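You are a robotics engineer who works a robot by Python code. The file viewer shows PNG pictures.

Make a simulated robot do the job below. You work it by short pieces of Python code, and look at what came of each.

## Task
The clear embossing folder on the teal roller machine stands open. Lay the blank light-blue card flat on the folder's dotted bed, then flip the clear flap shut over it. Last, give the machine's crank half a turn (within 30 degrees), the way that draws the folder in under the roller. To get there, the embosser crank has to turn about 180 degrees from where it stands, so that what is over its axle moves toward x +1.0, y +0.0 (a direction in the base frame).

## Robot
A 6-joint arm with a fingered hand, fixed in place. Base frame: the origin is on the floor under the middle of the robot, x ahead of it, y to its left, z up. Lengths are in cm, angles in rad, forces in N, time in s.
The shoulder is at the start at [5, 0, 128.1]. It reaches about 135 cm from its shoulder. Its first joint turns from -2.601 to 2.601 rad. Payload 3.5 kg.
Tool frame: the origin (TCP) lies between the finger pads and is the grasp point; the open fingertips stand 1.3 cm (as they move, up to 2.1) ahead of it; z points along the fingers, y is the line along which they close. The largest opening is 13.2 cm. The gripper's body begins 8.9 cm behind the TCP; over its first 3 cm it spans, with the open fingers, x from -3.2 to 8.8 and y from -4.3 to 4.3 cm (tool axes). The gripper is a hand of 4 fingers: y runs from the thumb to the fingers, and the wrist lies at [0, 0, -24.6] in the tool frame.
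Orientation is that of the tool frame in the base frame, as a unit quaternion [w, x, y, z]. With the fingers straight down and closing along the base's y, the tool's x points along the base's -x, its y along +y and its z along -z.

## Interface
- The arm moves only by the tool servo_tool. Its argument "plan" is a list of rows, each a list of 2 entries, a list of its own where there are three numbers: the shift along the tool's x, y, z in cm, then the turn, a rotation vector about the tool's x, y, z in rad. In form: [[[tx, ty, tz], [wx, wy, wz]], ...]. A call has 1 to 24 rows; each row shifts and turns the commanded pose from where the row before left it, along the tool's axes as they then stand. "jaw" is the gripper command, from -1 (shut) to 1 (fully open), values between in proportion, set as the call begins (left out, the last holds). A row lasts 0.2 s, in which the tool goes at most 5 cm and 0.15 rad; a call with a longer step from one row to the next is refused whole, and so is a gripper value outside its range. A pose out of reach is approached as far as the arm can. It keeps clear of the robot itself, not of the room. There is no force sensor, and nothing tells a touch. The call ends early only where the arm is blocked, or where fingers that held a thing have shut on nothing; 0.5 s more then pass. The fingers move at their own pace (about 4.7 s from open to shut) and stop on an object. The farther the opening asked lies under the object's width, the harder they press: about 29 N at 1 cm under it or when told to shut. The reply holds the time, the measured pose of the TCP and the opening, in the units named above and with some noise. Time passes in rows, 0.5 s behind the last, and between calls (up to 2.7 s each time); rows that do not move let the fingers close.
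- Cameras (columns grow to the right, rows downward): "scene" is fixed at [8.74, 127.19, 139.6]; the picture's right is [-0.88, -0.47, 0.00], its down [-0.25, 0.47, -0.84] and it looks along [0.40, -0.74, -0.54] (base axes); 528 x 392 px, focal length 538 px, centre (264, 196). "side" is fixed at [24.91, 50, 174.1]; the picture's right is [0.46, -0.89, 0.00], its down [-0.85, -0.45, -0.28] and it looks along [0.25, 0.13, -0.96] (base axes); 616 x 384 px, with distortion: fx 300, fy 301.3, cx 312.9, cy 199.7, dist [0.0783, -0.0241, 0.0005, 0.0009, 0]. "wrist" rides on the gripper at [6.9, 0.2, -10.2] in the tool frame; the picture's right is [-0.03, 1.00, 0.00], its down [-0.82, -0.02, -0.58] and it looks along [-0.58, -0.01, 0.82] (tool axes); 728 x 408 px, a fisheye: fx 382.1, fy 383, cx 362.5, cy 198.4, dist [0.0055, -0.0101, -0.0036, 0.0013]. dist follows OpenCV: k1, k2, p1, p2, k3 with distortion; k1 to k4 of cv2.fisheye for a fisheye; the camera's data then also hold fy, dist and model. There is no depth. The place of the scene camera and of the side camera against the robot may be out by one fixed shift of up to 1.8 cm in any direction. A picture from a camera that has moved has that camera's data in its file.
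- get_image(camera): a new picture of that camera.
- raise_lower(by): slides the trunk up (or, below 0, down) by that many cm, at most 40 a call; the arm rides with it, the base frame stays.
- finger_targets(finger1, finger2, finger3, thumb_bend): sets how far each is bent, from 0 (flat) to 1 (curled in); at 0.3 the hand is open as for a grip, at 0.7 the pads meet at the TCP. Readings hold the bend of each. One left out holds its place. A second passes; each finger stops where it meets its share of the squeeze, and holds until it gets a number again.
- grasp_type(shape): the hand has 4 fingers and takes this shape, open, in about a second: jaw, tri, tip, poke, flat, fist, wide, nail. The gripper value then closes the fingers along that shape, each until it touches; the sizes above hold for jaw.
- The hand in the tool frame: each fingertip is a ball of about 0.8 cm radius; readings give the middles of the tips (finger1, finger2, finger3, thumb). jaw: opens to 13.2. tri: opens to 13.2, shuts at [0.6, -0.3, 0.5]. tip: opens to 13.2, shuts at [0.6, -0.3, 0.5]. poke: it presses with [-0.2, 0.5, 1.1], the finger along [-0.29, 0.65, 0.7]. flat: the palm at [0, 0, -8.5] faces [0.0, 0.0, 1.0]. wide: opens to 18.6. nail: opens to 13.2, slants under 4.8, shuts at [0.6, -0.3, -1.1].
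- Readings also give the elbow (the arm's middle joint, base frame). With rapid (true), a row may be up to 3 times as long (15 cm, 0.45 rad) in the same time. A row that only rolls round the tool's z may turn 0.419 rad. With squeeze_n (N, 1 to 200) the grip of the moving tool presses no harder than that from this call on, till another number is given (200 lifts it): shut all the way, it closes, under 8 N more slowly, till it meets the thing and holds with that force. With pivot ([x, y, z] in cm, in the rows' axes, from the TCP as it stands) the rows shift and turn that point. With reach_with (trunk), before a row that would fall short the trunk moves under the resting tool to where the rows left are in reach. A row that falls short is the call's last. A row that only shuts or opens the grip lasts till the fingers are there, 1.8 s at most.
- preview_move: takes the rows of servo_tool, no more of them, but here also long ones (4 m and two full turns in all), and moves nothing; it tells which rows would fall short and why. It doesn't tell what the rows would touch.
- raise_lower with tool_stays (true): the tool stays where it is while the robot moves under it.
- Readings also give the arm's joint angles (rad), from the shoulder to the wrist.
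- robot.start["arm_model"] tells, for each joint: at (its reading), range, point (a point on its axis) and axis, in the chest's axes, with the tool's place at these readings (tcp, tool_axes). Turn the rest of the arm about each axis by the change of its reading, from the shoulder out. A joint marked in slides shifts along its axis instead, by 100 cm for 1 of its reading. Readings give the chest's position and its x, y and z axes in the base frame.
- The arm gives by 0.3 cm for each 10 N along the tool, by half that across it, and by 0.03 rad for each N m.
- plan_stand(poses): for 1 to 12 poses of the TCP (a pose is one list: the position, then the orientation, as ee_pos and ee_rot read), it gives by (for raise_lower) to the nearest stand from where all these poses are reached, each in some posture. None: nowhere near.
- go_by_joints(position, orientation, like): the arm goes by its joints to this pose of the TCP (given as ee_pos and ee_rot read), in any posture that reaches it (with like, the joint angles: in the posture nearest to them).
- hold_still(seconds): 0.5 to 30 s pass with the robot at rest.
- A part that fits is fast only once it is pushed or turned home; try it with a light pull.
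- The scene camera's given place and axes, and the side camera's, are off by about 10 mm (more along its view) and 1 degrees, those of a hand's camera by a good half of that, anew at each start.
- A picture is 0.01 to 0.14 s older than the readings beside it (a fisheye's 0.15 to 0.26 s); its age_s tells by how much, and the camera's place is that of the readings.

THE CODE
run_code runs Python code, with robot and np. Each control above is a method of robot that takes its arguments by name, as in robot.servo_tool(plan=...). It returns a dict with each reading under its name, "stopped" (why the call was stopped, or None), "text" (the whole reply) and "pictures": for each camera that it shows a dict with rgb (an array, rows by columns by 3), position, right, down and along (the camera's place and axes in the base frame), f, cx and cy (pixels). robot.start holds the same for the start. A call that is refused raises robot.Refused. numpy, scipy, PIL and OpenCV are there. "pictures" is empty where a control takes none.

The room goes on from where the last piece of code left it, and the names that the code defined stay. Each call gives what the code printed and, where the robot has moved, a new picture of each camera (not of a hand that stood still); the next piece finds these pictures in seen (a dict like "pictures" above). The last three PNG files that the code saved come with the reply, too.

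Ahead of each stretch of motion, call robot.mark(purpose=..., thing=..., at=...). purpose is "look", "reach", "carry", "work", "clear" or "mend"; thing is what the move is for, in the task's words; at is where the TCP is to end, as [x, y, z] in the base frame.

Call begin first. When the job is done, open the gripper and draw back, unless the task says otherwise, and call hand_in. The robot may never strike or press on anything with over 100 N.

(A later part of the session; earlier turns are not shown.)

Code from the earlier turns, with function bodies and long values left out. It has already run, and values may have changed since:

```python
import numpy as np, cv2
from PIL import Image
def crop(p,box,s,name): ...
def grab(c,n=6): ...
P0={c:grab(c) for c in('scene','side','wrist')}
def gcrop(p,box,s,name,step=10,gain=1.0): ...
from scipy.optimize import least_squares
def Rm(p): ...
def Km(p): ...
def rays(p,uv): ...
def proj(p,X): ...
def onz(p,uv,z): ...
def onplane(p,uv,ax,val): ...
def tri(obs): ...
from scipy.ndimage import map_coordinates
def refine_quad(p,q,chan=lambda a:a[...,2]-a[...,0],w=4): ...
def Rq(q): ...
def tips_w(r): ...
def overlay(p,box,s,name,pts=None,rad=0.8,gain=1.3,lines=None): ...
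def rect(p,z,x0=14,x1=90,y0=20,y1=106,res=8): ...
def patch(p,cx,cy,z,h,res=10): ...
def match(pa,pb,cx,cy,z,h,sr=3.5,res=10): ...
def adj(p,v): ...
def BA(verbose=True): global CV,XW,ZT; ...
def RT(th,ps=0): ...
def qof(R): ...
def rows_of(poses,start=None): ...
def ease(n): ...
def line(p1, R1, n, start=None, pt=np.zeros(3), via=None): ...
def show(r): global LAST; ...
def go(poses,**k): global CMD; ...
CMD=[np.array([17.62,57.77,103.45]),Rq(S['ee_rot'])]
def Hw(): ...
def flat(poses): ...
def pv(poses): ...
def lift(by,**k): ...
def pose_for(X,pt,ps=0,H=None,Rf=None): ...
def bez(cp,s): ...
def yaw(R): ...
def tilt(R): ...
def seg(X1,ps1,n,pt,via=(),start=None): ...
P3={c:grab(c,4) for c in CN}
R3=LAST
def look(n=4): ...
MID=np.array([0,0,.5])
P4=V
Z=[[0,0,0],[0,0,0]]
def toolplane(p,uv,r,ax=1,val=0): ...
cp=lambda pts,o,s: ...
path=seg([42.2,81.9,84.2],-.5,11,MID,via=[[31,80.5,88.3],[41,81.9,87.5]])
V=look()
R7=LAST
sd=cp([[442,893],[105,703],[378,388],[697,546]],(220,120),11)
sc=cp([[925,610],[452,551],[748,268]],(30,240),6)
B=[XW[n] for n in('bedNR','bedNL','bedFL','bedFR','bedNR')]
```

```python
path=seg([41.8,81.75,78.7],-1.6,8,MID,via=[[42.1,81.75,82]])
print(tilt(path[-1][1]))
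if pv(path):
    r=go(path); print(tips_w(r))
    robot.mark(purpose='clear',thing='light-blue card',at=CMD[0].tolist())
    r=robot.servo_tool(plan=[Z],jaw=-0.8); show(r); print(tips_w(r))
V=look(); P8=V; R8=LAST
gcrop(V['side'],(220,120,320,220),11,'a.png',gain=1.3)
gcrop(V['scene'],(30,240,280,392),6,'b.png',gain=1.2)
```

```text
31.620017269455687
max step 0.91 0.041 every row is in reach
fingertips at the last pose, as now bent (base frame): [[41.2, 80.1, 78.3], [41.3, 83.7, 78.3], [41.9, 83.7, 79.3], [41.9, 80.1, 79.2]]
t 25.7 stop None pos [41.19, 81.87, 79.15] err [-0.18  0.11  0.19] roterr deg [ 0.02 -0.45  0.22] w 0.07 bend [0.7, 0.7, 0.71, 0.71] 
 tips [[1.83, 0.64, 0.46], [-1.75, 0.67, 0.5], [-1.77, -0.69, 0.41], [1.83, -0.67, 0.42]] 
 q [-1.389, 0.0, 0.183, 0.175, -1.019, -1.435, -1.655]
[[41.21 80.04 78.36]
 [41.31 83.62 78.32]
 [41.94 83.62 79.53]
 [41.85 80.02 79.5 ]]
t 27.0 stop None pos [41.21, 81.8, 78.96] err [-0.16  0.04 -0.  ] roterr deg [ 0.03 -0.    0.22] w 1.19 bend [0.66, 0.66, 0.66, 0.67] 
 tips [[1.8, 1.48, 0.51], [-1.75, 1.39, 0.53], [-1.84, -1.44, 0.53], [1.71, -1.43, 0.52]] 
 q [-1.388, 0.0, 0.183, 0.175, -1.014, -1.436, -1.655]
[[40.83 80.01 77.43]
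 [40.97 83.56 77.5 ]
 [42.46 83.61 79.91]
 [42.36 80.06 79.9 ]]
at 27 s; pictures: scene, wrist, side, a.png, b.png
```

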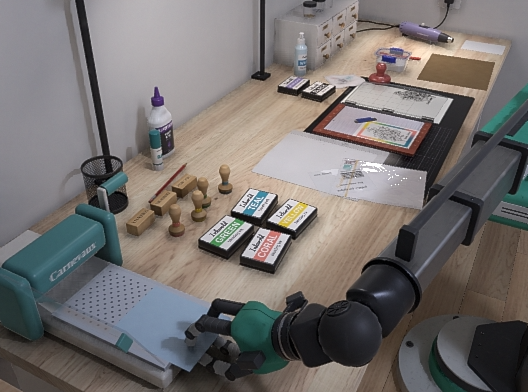

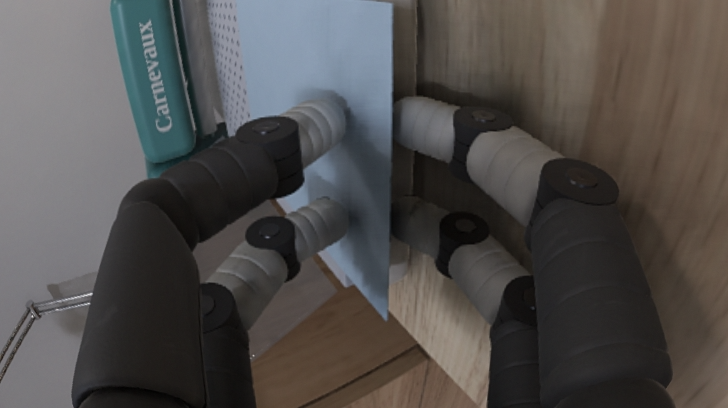

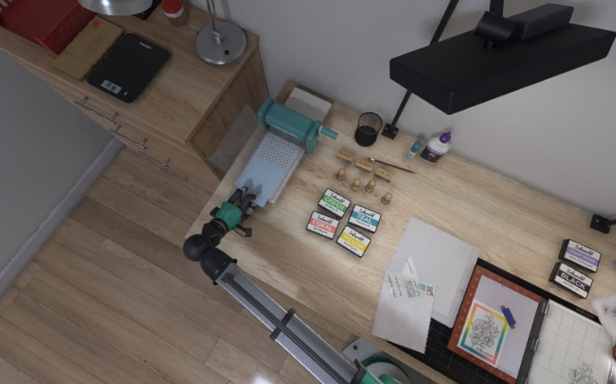

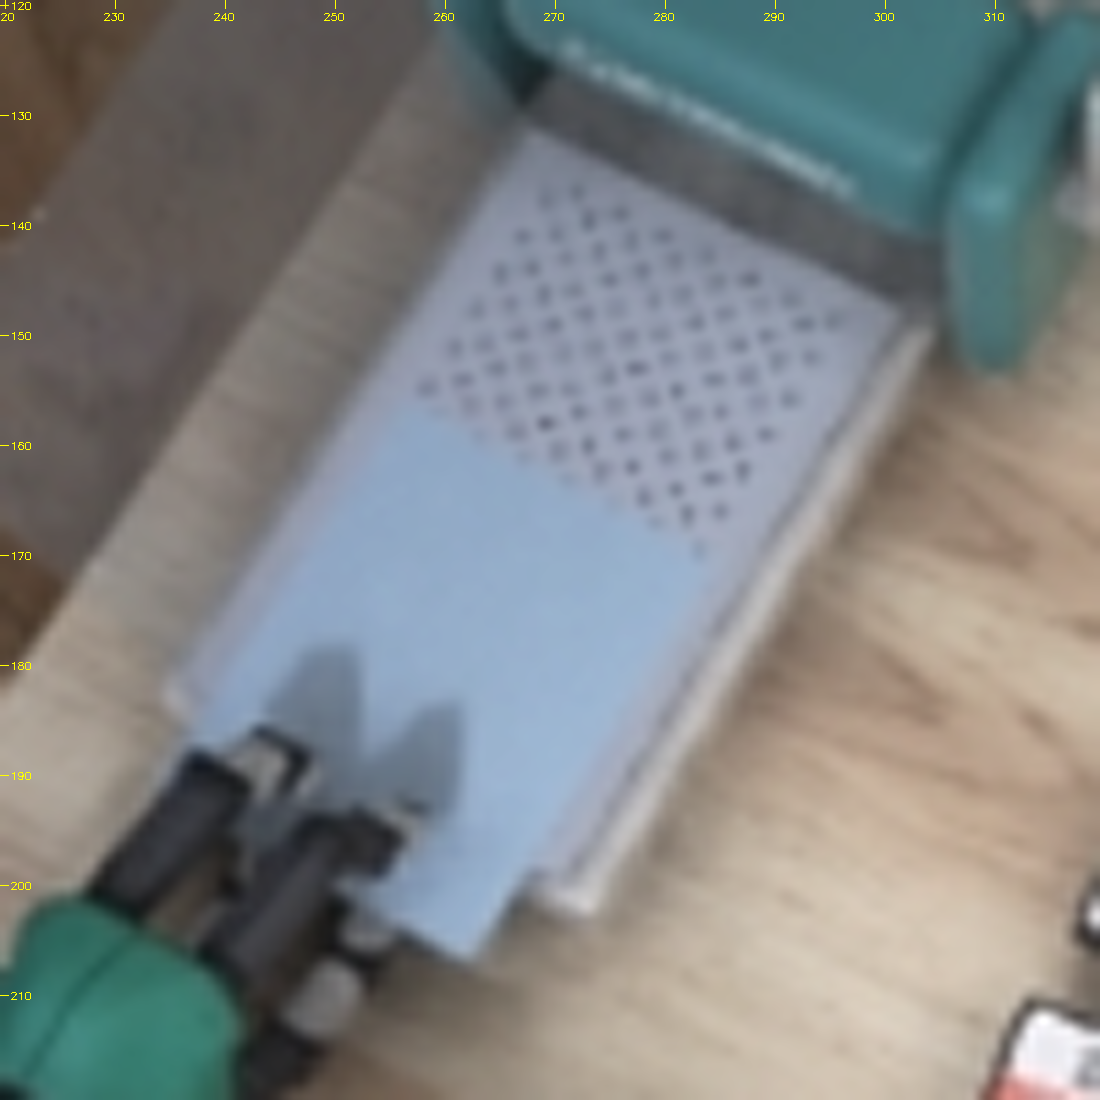

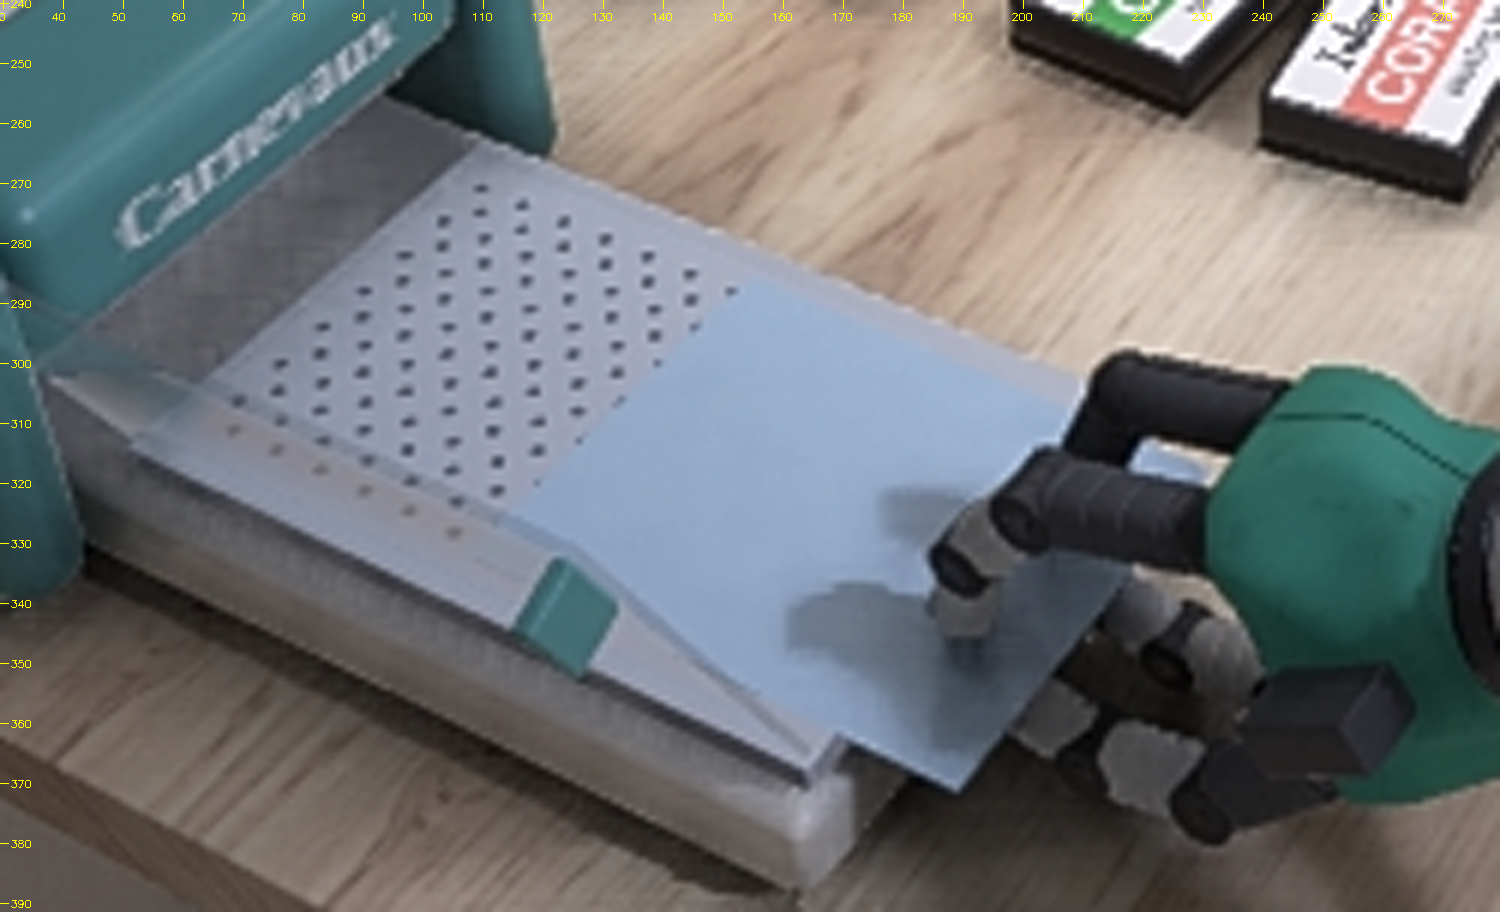

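```python
print('scene',onz(V['scene'],cp([[958,793],[755,278],[1130,567]],(30,240),6),78.62))
print('side',onz(V['side'],cp([[470,965],[398,405],[712,560]],(220,120),11),78.62))
gcrop(V['wrist'],(200,0,430,340),4,'a.png',gain=1.6)
gcrop(P4['wrist'],(200,0,430,340),4,'b.png',gain=1.4)
```

```text
scene [[40.21 88.08 78.62]
 [54.78 76.56 78.62]
 [40.32 80.44 78.62]]
side [[40.16 76.57 78.62]
 [54.85 87.88 78.62]
 [54.95 76.57 78.62]]
at 27 s; pictures: a.png, b.png
```

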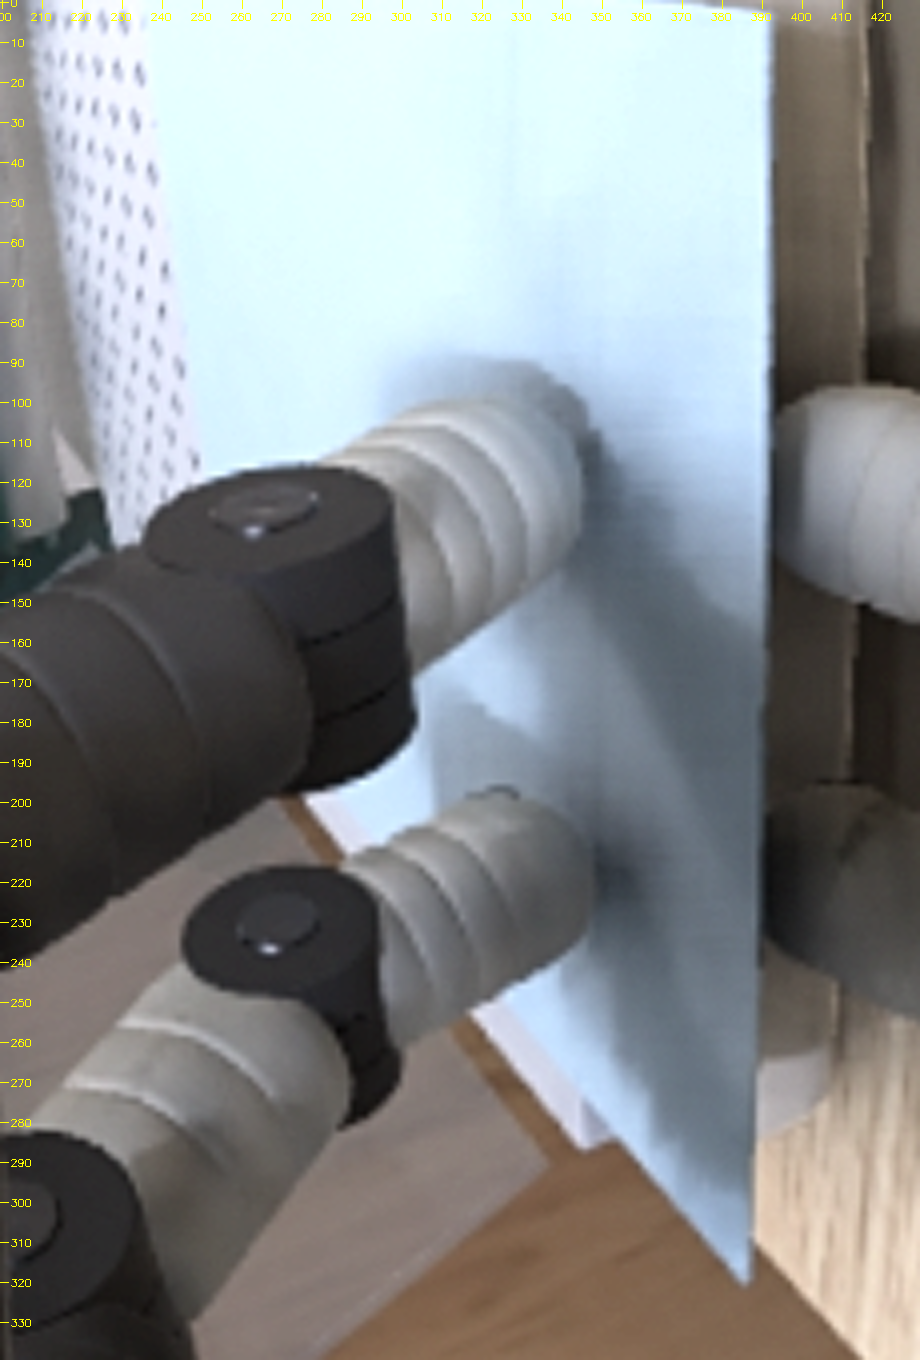

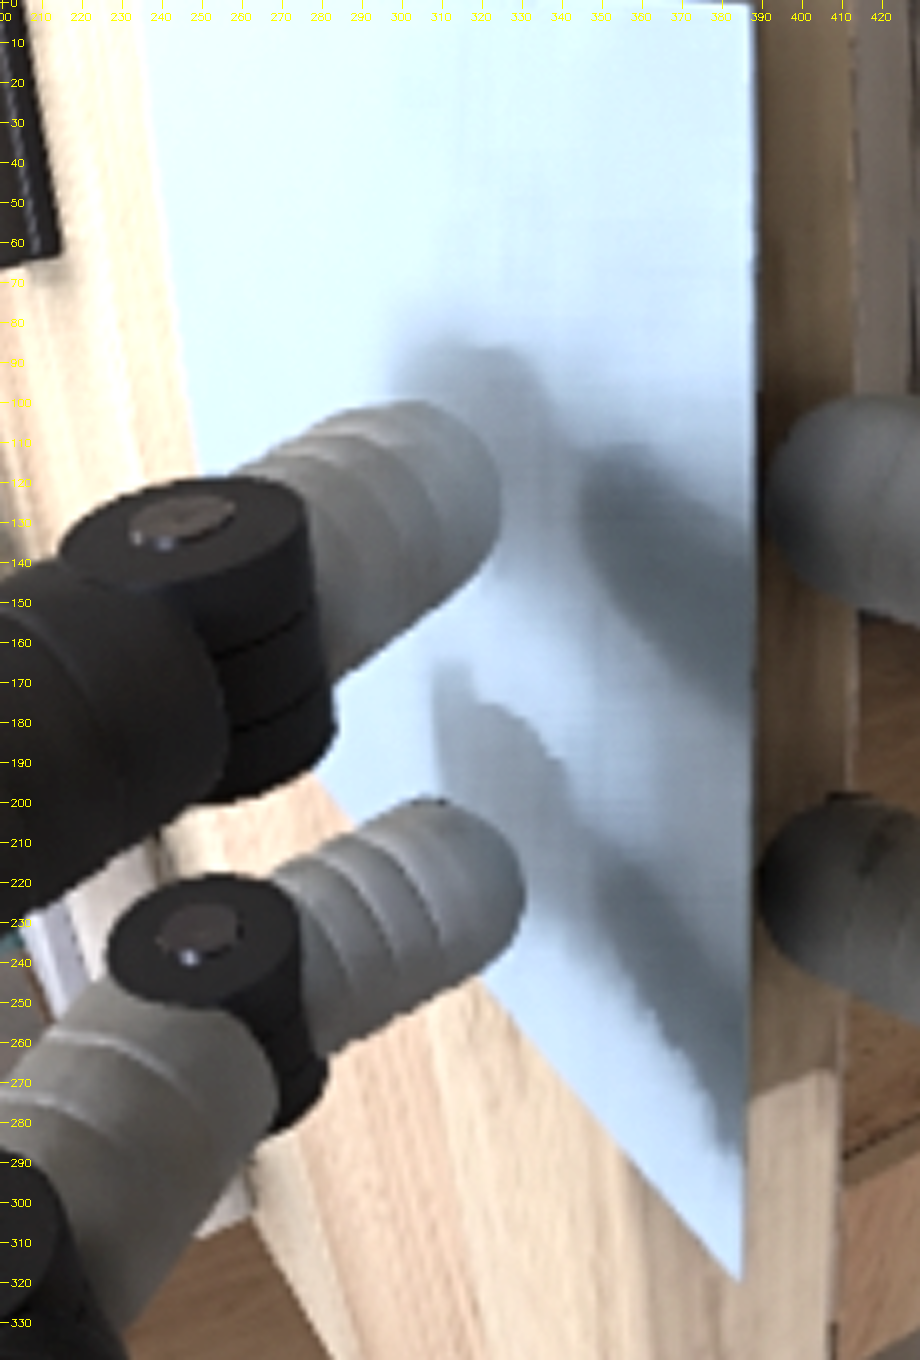

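```python
LO=np.array([0,7.38,.54])
end=pose_for([38.7,81.9,79.2],LO,0); m1=end[0]+end[1]@MID; print(m1,tilt(end[1]))
xs=[41.0,39.9,39.1,38.8,38.75]; zs=[78.75,79.0,79.65,80.5,81.35]
n=11
for i in range(1,n+1):
    s=i/n; xs.append(38.75+(m1[0]-38.75)*s*s*(3-2*s)); zs.append(81.35+(m1[2]-81.35)*(1-(1-s)**1.8))
N=len(xs)
path=[pose_for([x,81.75+.15*(i+1)/N,z],MID,-1.6*(1-(i+1)/N)) for i,(x,z) in enumerate(zip(xs,zs))]
if pv(path):
    robot.mark(purpose='reach',thing='light-blue card',at=path[-1][0].tolist())
    r=go(path,jaw=1); print(tips_w(r))
V=look(); P9=V; R9=LAST
overlay(V['scene'],(130,250,330,392),7,'b.png',tips_w(r),gain=1.4)
```

```text
[40.26 81.9  86.41] 12.548197263526728
max step 1.13 0.038 every row is in reach
fingertips at the last pose, as now bent (base frame): [[39.8, 80.2, 84.9], [39.8, 83.8, 85.0], [40.4, 83.9, 87.7], [40.4, 80.3, 87.7]]
t 30.6 stop None pos [39.62, 82.13, 86.52] err [-0.16  0.23 -0.  ] roterr deg [-0.08  0.31  0.35] w 13.2 bend [0.3, 0.3, 0.3, 0.3] 
 tips [[1.81, 7.38, 0.49], [-1.8, 7.38, 0.59], [-1.86, -7.46, 0.49], [1.87, -7.4, 0.58]] 
 q [-1.443, 0.0, 0.178, 0.169, -1.346, -1.442, -1.6]
[[38.47 80.3  79.22]
 [38.54 83.91 79.19]
 [41.75 84.01 93.68]
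 [41.84 80.28 93.61]]
at 31 s; pictures: scene, wrist, side, b.png
```

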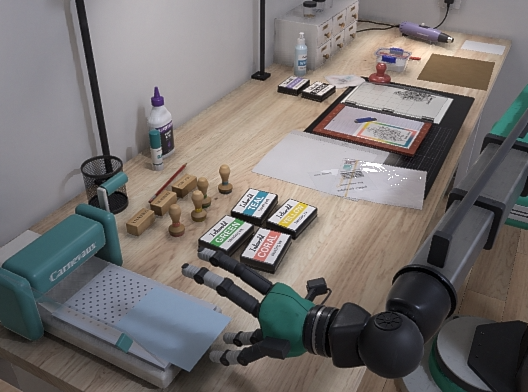

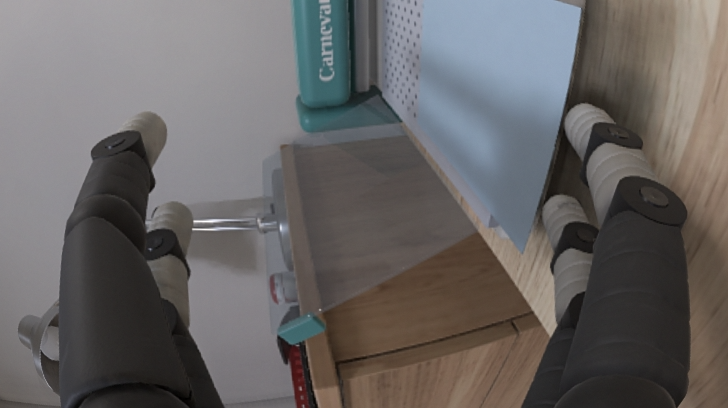

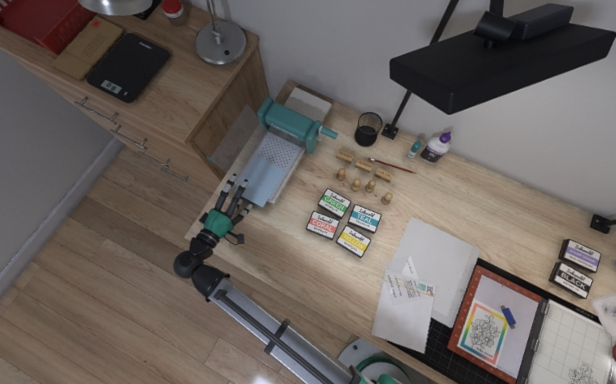

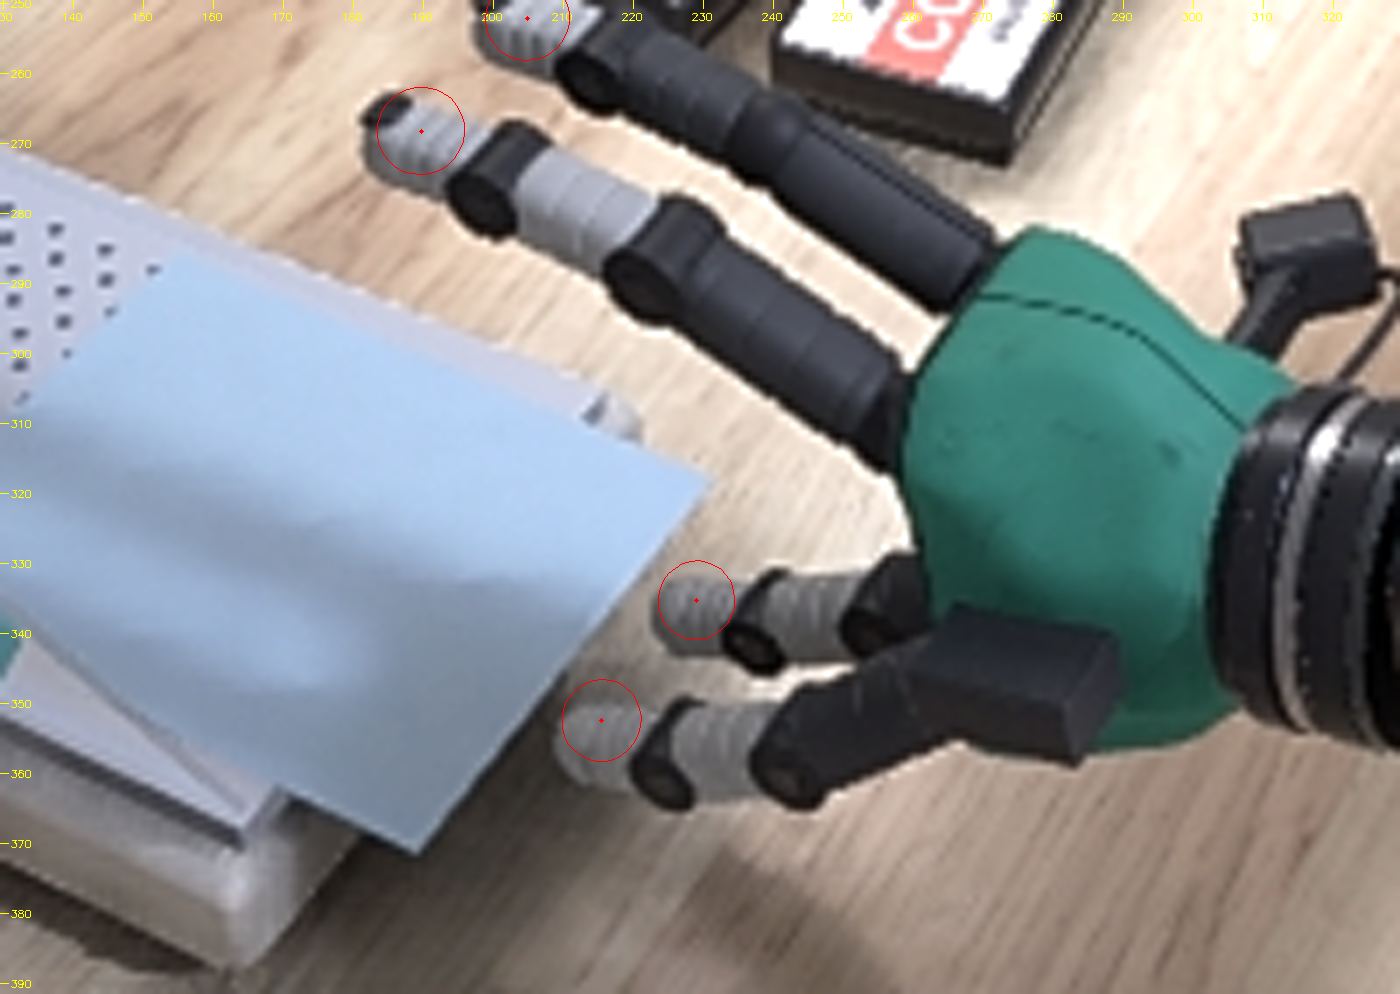

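```python
def edgepts(p,A,B,n=10,w=4):
    a=p['rgb'].astype(float); a=a[...,2]-a[...,0]; A,B=np.array(A,float),np.array(B,float)
    dA,dB=rays(p,[A,B]); out=[]
    t=(B-A)/np.linalg.norm(B-A); nn=np.array([-t[1],t[0]])
    for s in np.linspace(0,1,n):
        c=proj(p,p['position']+dA*(1-s)+dB*s)[0]
        for _ in range(3):
            o=np.linspace(-w,w,41); xy=c+o[:,None]*nn; v=map_coordinates(a,[xy[:,1],xy[:,0]],order=1,mode='nearest'); lo,hi=v[:6].mean(),v[-6:].mean()
            f=np.clip((v-lo)/(hi-lo),0,1); c=c+nn*(w-f.mean()*2*w)
        out.append(c)
    return np.array(out)
def cardfit(p,E,x0,Lc=14.65,Wc=11.3):
    E={k:edgepts(p,*v) for k,v in E.items()}
    def res(v):
        q=adj(p,np.r_[0,0,0,v[4:]]); c,s=np.cos(v[3]),np.sin(v[3]); ex=np.array([c,s,0]);ey=np.array([-s,c,0]); r=list(v[4:]/.003)
        for k,pts in E.items():
            o,d=dict(near=(v[:3],ey),far=(v[:3]+Lc*ex,ey),left=(v[:3]+Wc/2*ey,ex),right=(v[:3]-Wc/2*ey,ex))[k]
            n=np.cross(o-q['position'],d); n/=np.linalg.norm(n); r+=list(rays(q,pts)@n*382/.5)
        return r
    o=least_squares(res,np.r_[x0,0,0,0,0]); return o.x[:3],np.degrees(o.x[3:]),np.abs(o.fun).max()
W3=adj(P3['wrist'],CV['wrist'])
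print('touch',cardfit(W3,dict(near=([251,25],[306,340]),far=([130,20],[149,105]),left=([205,258],[295,345]),right=([140,12.5],[240,15])),[21.7,62,74.8]),tips_w(R3)[2:,2])
print('now',cardfit(V['wrist'],dict(near=([580,20],[526,240]),far=([423,10],[417,110]),left=([425,130],[480,200]),right=([566,3],[577,7.5])),[40,82,78.6]),tips_w(R9)[:2,2])
gcrop(V['wrist'],(400,0,640,290),5,'a.png',gain=1.6)
overlay(V['side'],(205,160,290,240),12,'b.png',tips_w(R9),gain=1.5)
```

```text
touch (array([21.18, 61.87, 75.1 ]), array([-2.46, -0.51, -0.37,  0.42]), np.float64(23.02297960654377)) [75.69 75.66]
now (array([39.73, 81.98, 78.78]), array([-1.03,  0.02, -0.08, -0.16]), np.float64(0.9261517424852884)) [79.22 79.19]
at 31 s; pictures: a.png, b.png
```

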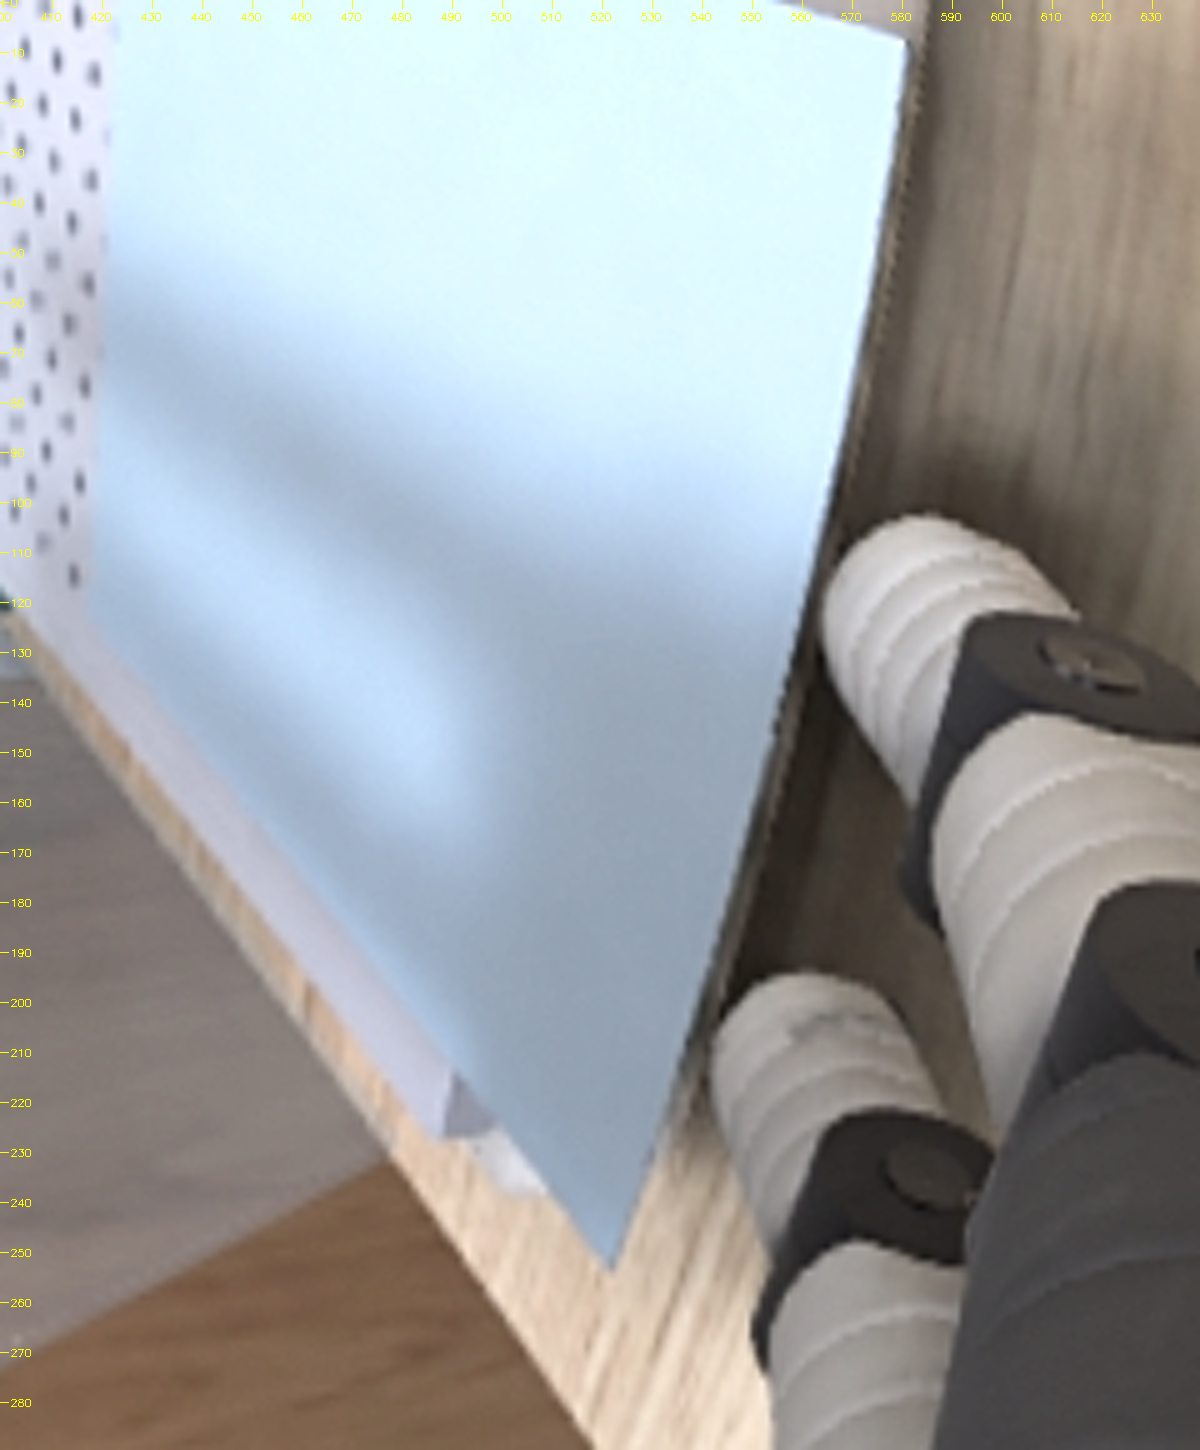

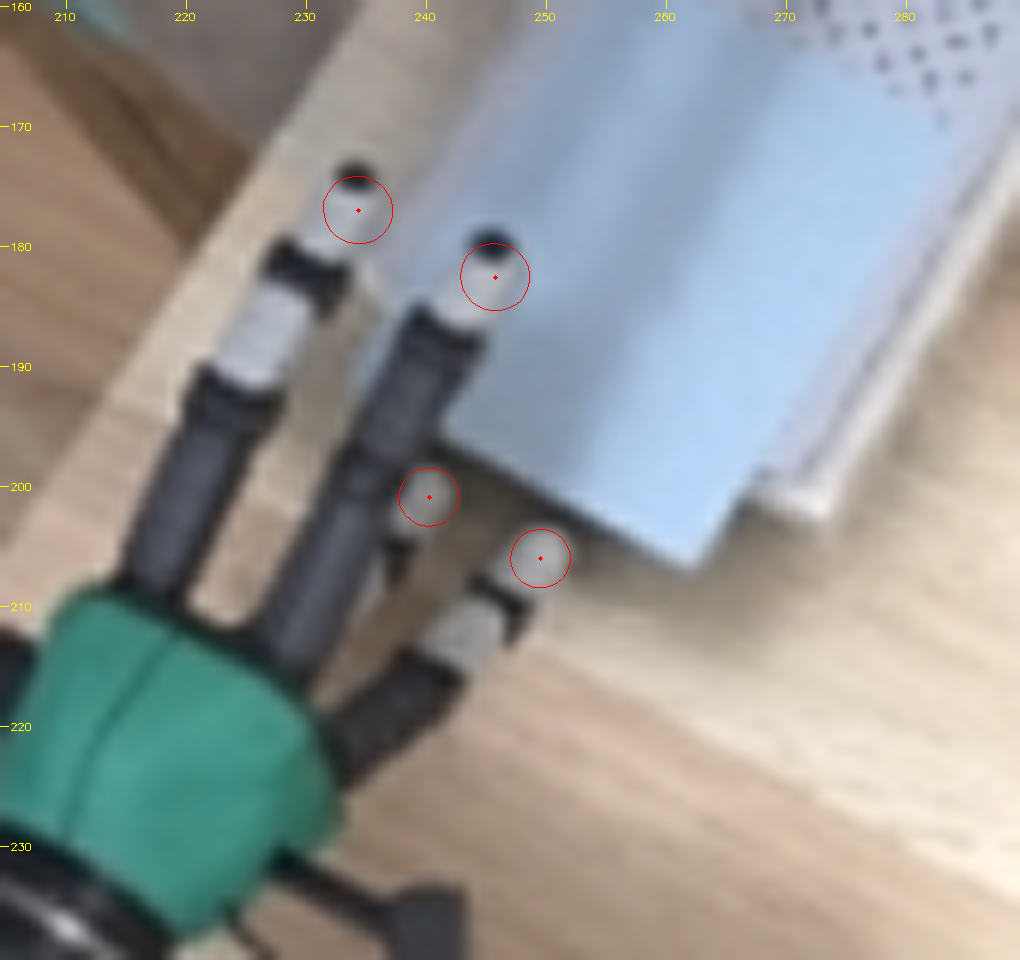

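```python
xs=[39.1,39.7,40.5,41.3,42.1,42.8,43.5,44.2,44.8]; zs=[79.2,79.25,79.3,79.35,79.45,79.55,79.55,79.45,79.35]
path=[pose_for([x,81.85,z],LO,-.3) for x,z in zip(xs,zs)]
if pv(path):
    robot.mark(purpose='work',thing='light-blue card',at=pose_for([48.9,81.85,79.35],LO,0)[0].tolist())
    r=go(path); print(tips_w(r))
V=look(); P10=V; R10=LAST
overlay(V['scene'],(40,250,280,392),6,'b.png',tips_w(r),gain=1.4,lines=[B])
gcrop(V['wrist'],(400,0,640,290),4,'a.png',gain=1.6)
```

```text
max step 0.79 0.005 every row is in reach
fingertips at the last pose, as now bent (base frame): [[44.6, 80.2, 79.3], [44.6, 83.8, 79.3], [47.7, 83.8, 93.8], [47.8, 80.1, 93.8]]
t 32.8 stop None pos [44.29, 82.05, 85.88] err [-1.54  0.21 -0.8 ] roterr deg [-0.32  2.08  0.45] w 13.15 bend [0.34, 0.34, 0.3, 0.3] 
 tips [[1.78, 6.58, 0.74], [-1.79, 6.59, 0.78], [-1.86, -7.46, 0.49], [1.87, -7.4, 0.58]] 
 q [-1.382, 0.0, 0.182, 0.173, -1.314, -1.386, -1.625]
[[43.39 80.23 79.33]
 [43.42 83.8  79.29]
 [46.6  83.96 92.98]
 [46.68 80.23 92.92]]
at 33 s; pictures: scene, wrist, side, b.png, a.png
```

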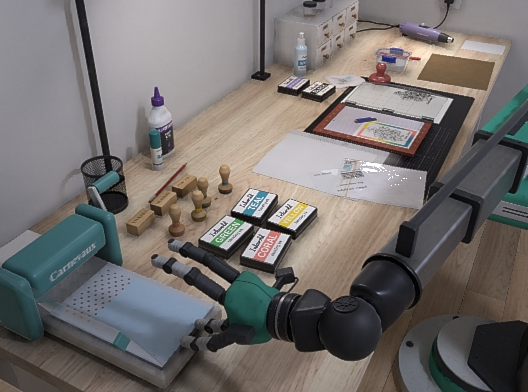

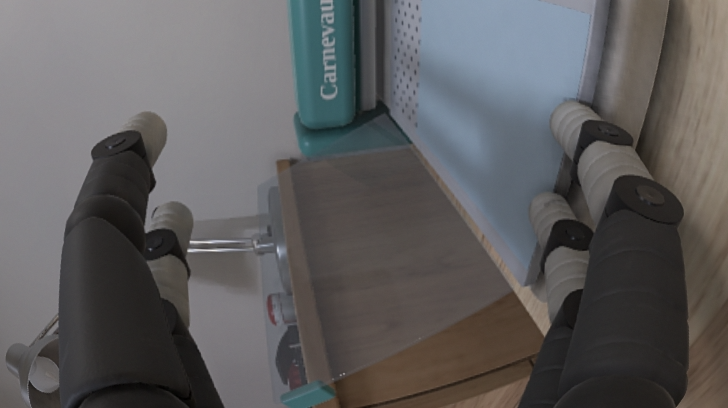

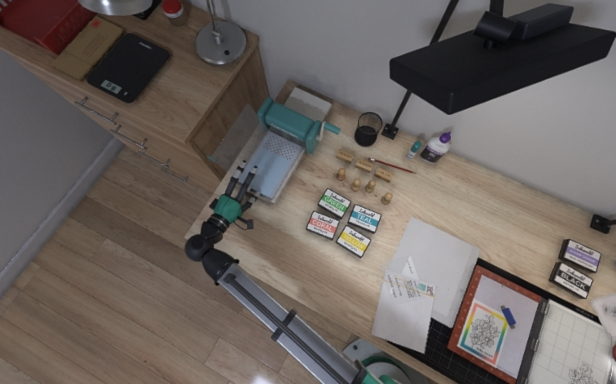

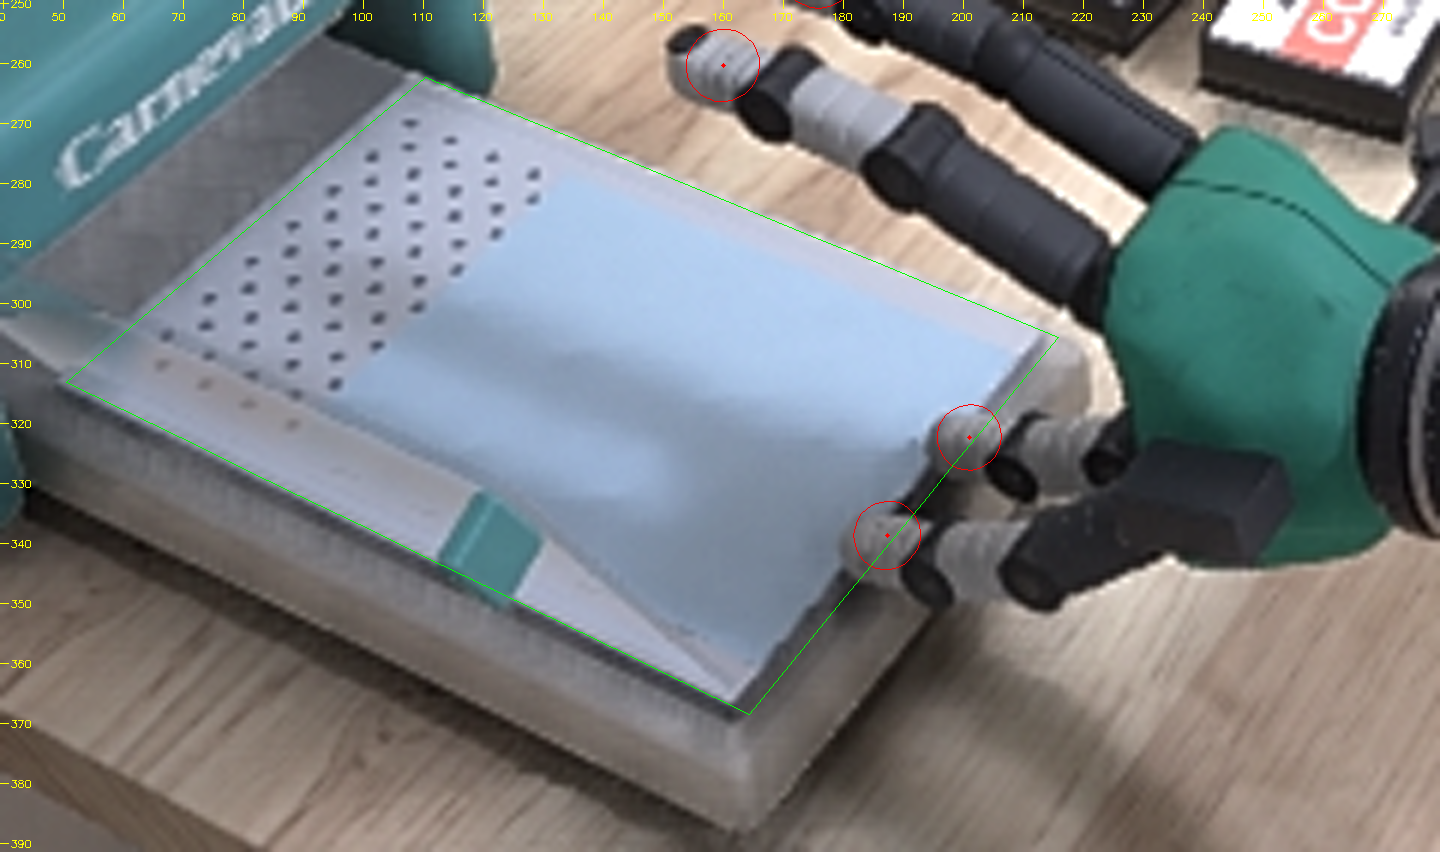

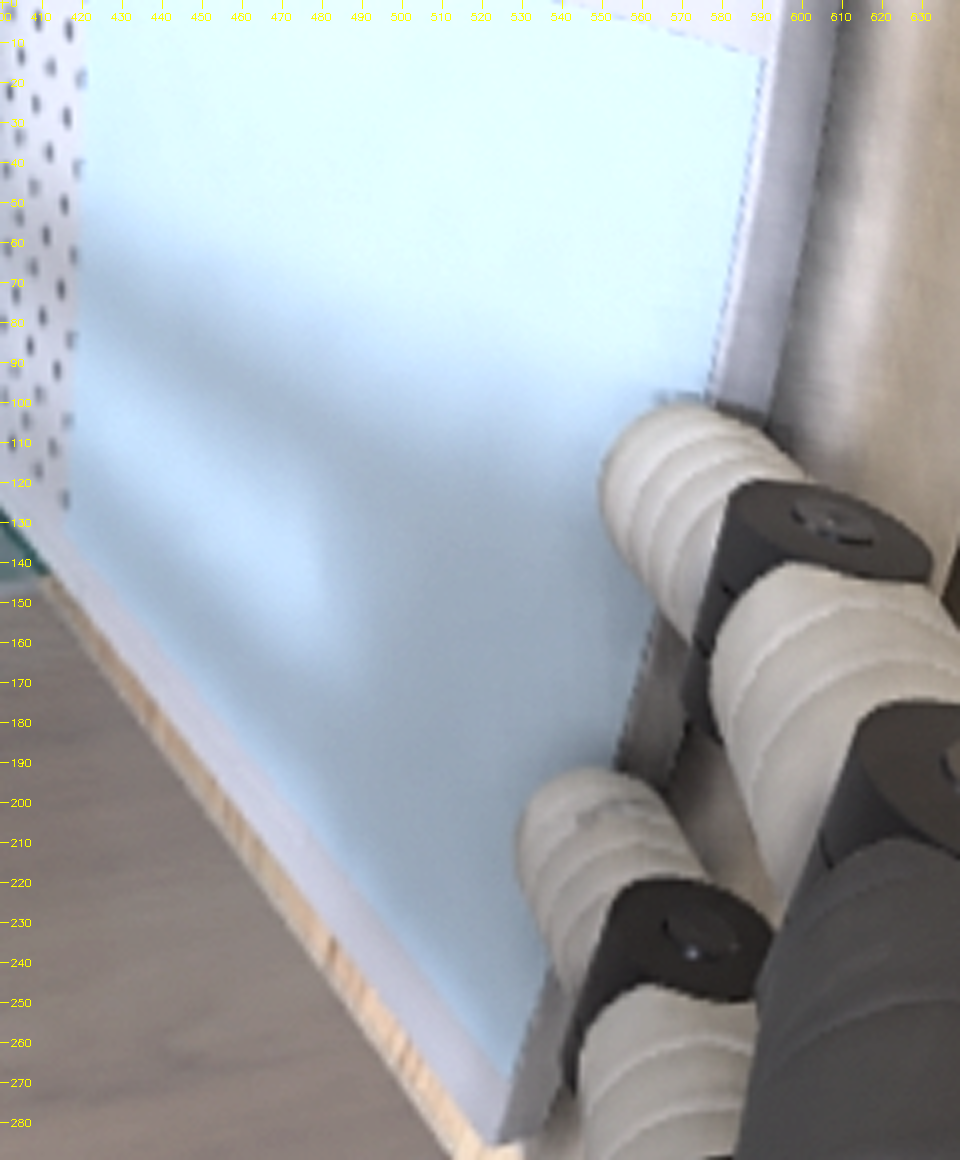

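```python
gcrop(V['scene'],(0,160,150,345),6,'c.png',gain=1.4)
d=np.abs(V['scene']['rgb'].astype(int)-P0['scene']['rgb'].astype(int)).astype(np.uint8); gcrop(d,(0,160,150,345),6,'d.png',gain=4)
Image.fromarray(np.hstack([np.array(Image.open(f)) for f in('c.png','d.png')])).save('c.png')
pts=[(44.1,79.4),(43.4,79.55),(43.2,80.0),(43.8,80.4),(44.8,80.35),(45.4,79.9),(45.5,79.45)]
path=[pose_for([x,81.85,z],LO,-.3) for x,z in pts]
if pv(path):
    robot.mark(purpose='mend',thing='light-blue card',at=path[-1][0].tolist())
    r=go(path); print(tips_w(r))
V=look(); P11=V; R11=LAST
overlay(V['scene'],(40,250,280,392),6,'b.png',tips_w(r),gain=1.4,lines=[B])
gcrop(V['wrist'],(400,0,640,320),4,'a.png',gain=1.4)
```

```text
max step 1.02 0.019 every row is in reach
fingertips at the last pose, as now bent (base frame): [[45.7, 80.2, 80.1], [45.7, 83.8, 80.1], [48.3, 83.8, 93.9], [48.4, 80.1, 93.9]]
t 34.7 stop None pos [46.15, 81.8, 86.88] err [-0.35 -0.04  0.1 ] roterr deg [-0.11 -0.22  0.31] w 13.2 bend [0.31, 0.31, 0.3, 0.3] 
 tips [[1.82, 7.24, 0.6], [-1.81, 7.15, 0.56], [-1.86, -7.46, 0.49], [1.87, -7.4, 0.58]] 
 q [-1.365, 0.0, 0.183, 0.175, -1.363, -1.37, -1.616]
[[45.27 79.97 79.67]
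 [45.25 83.6  79.76]
 [48.14 83.67 94.08]
 [48.22 79.94 94.01]]
at 35 s; pictures: scene, wrist, side, c.png, b.png, a.png
```

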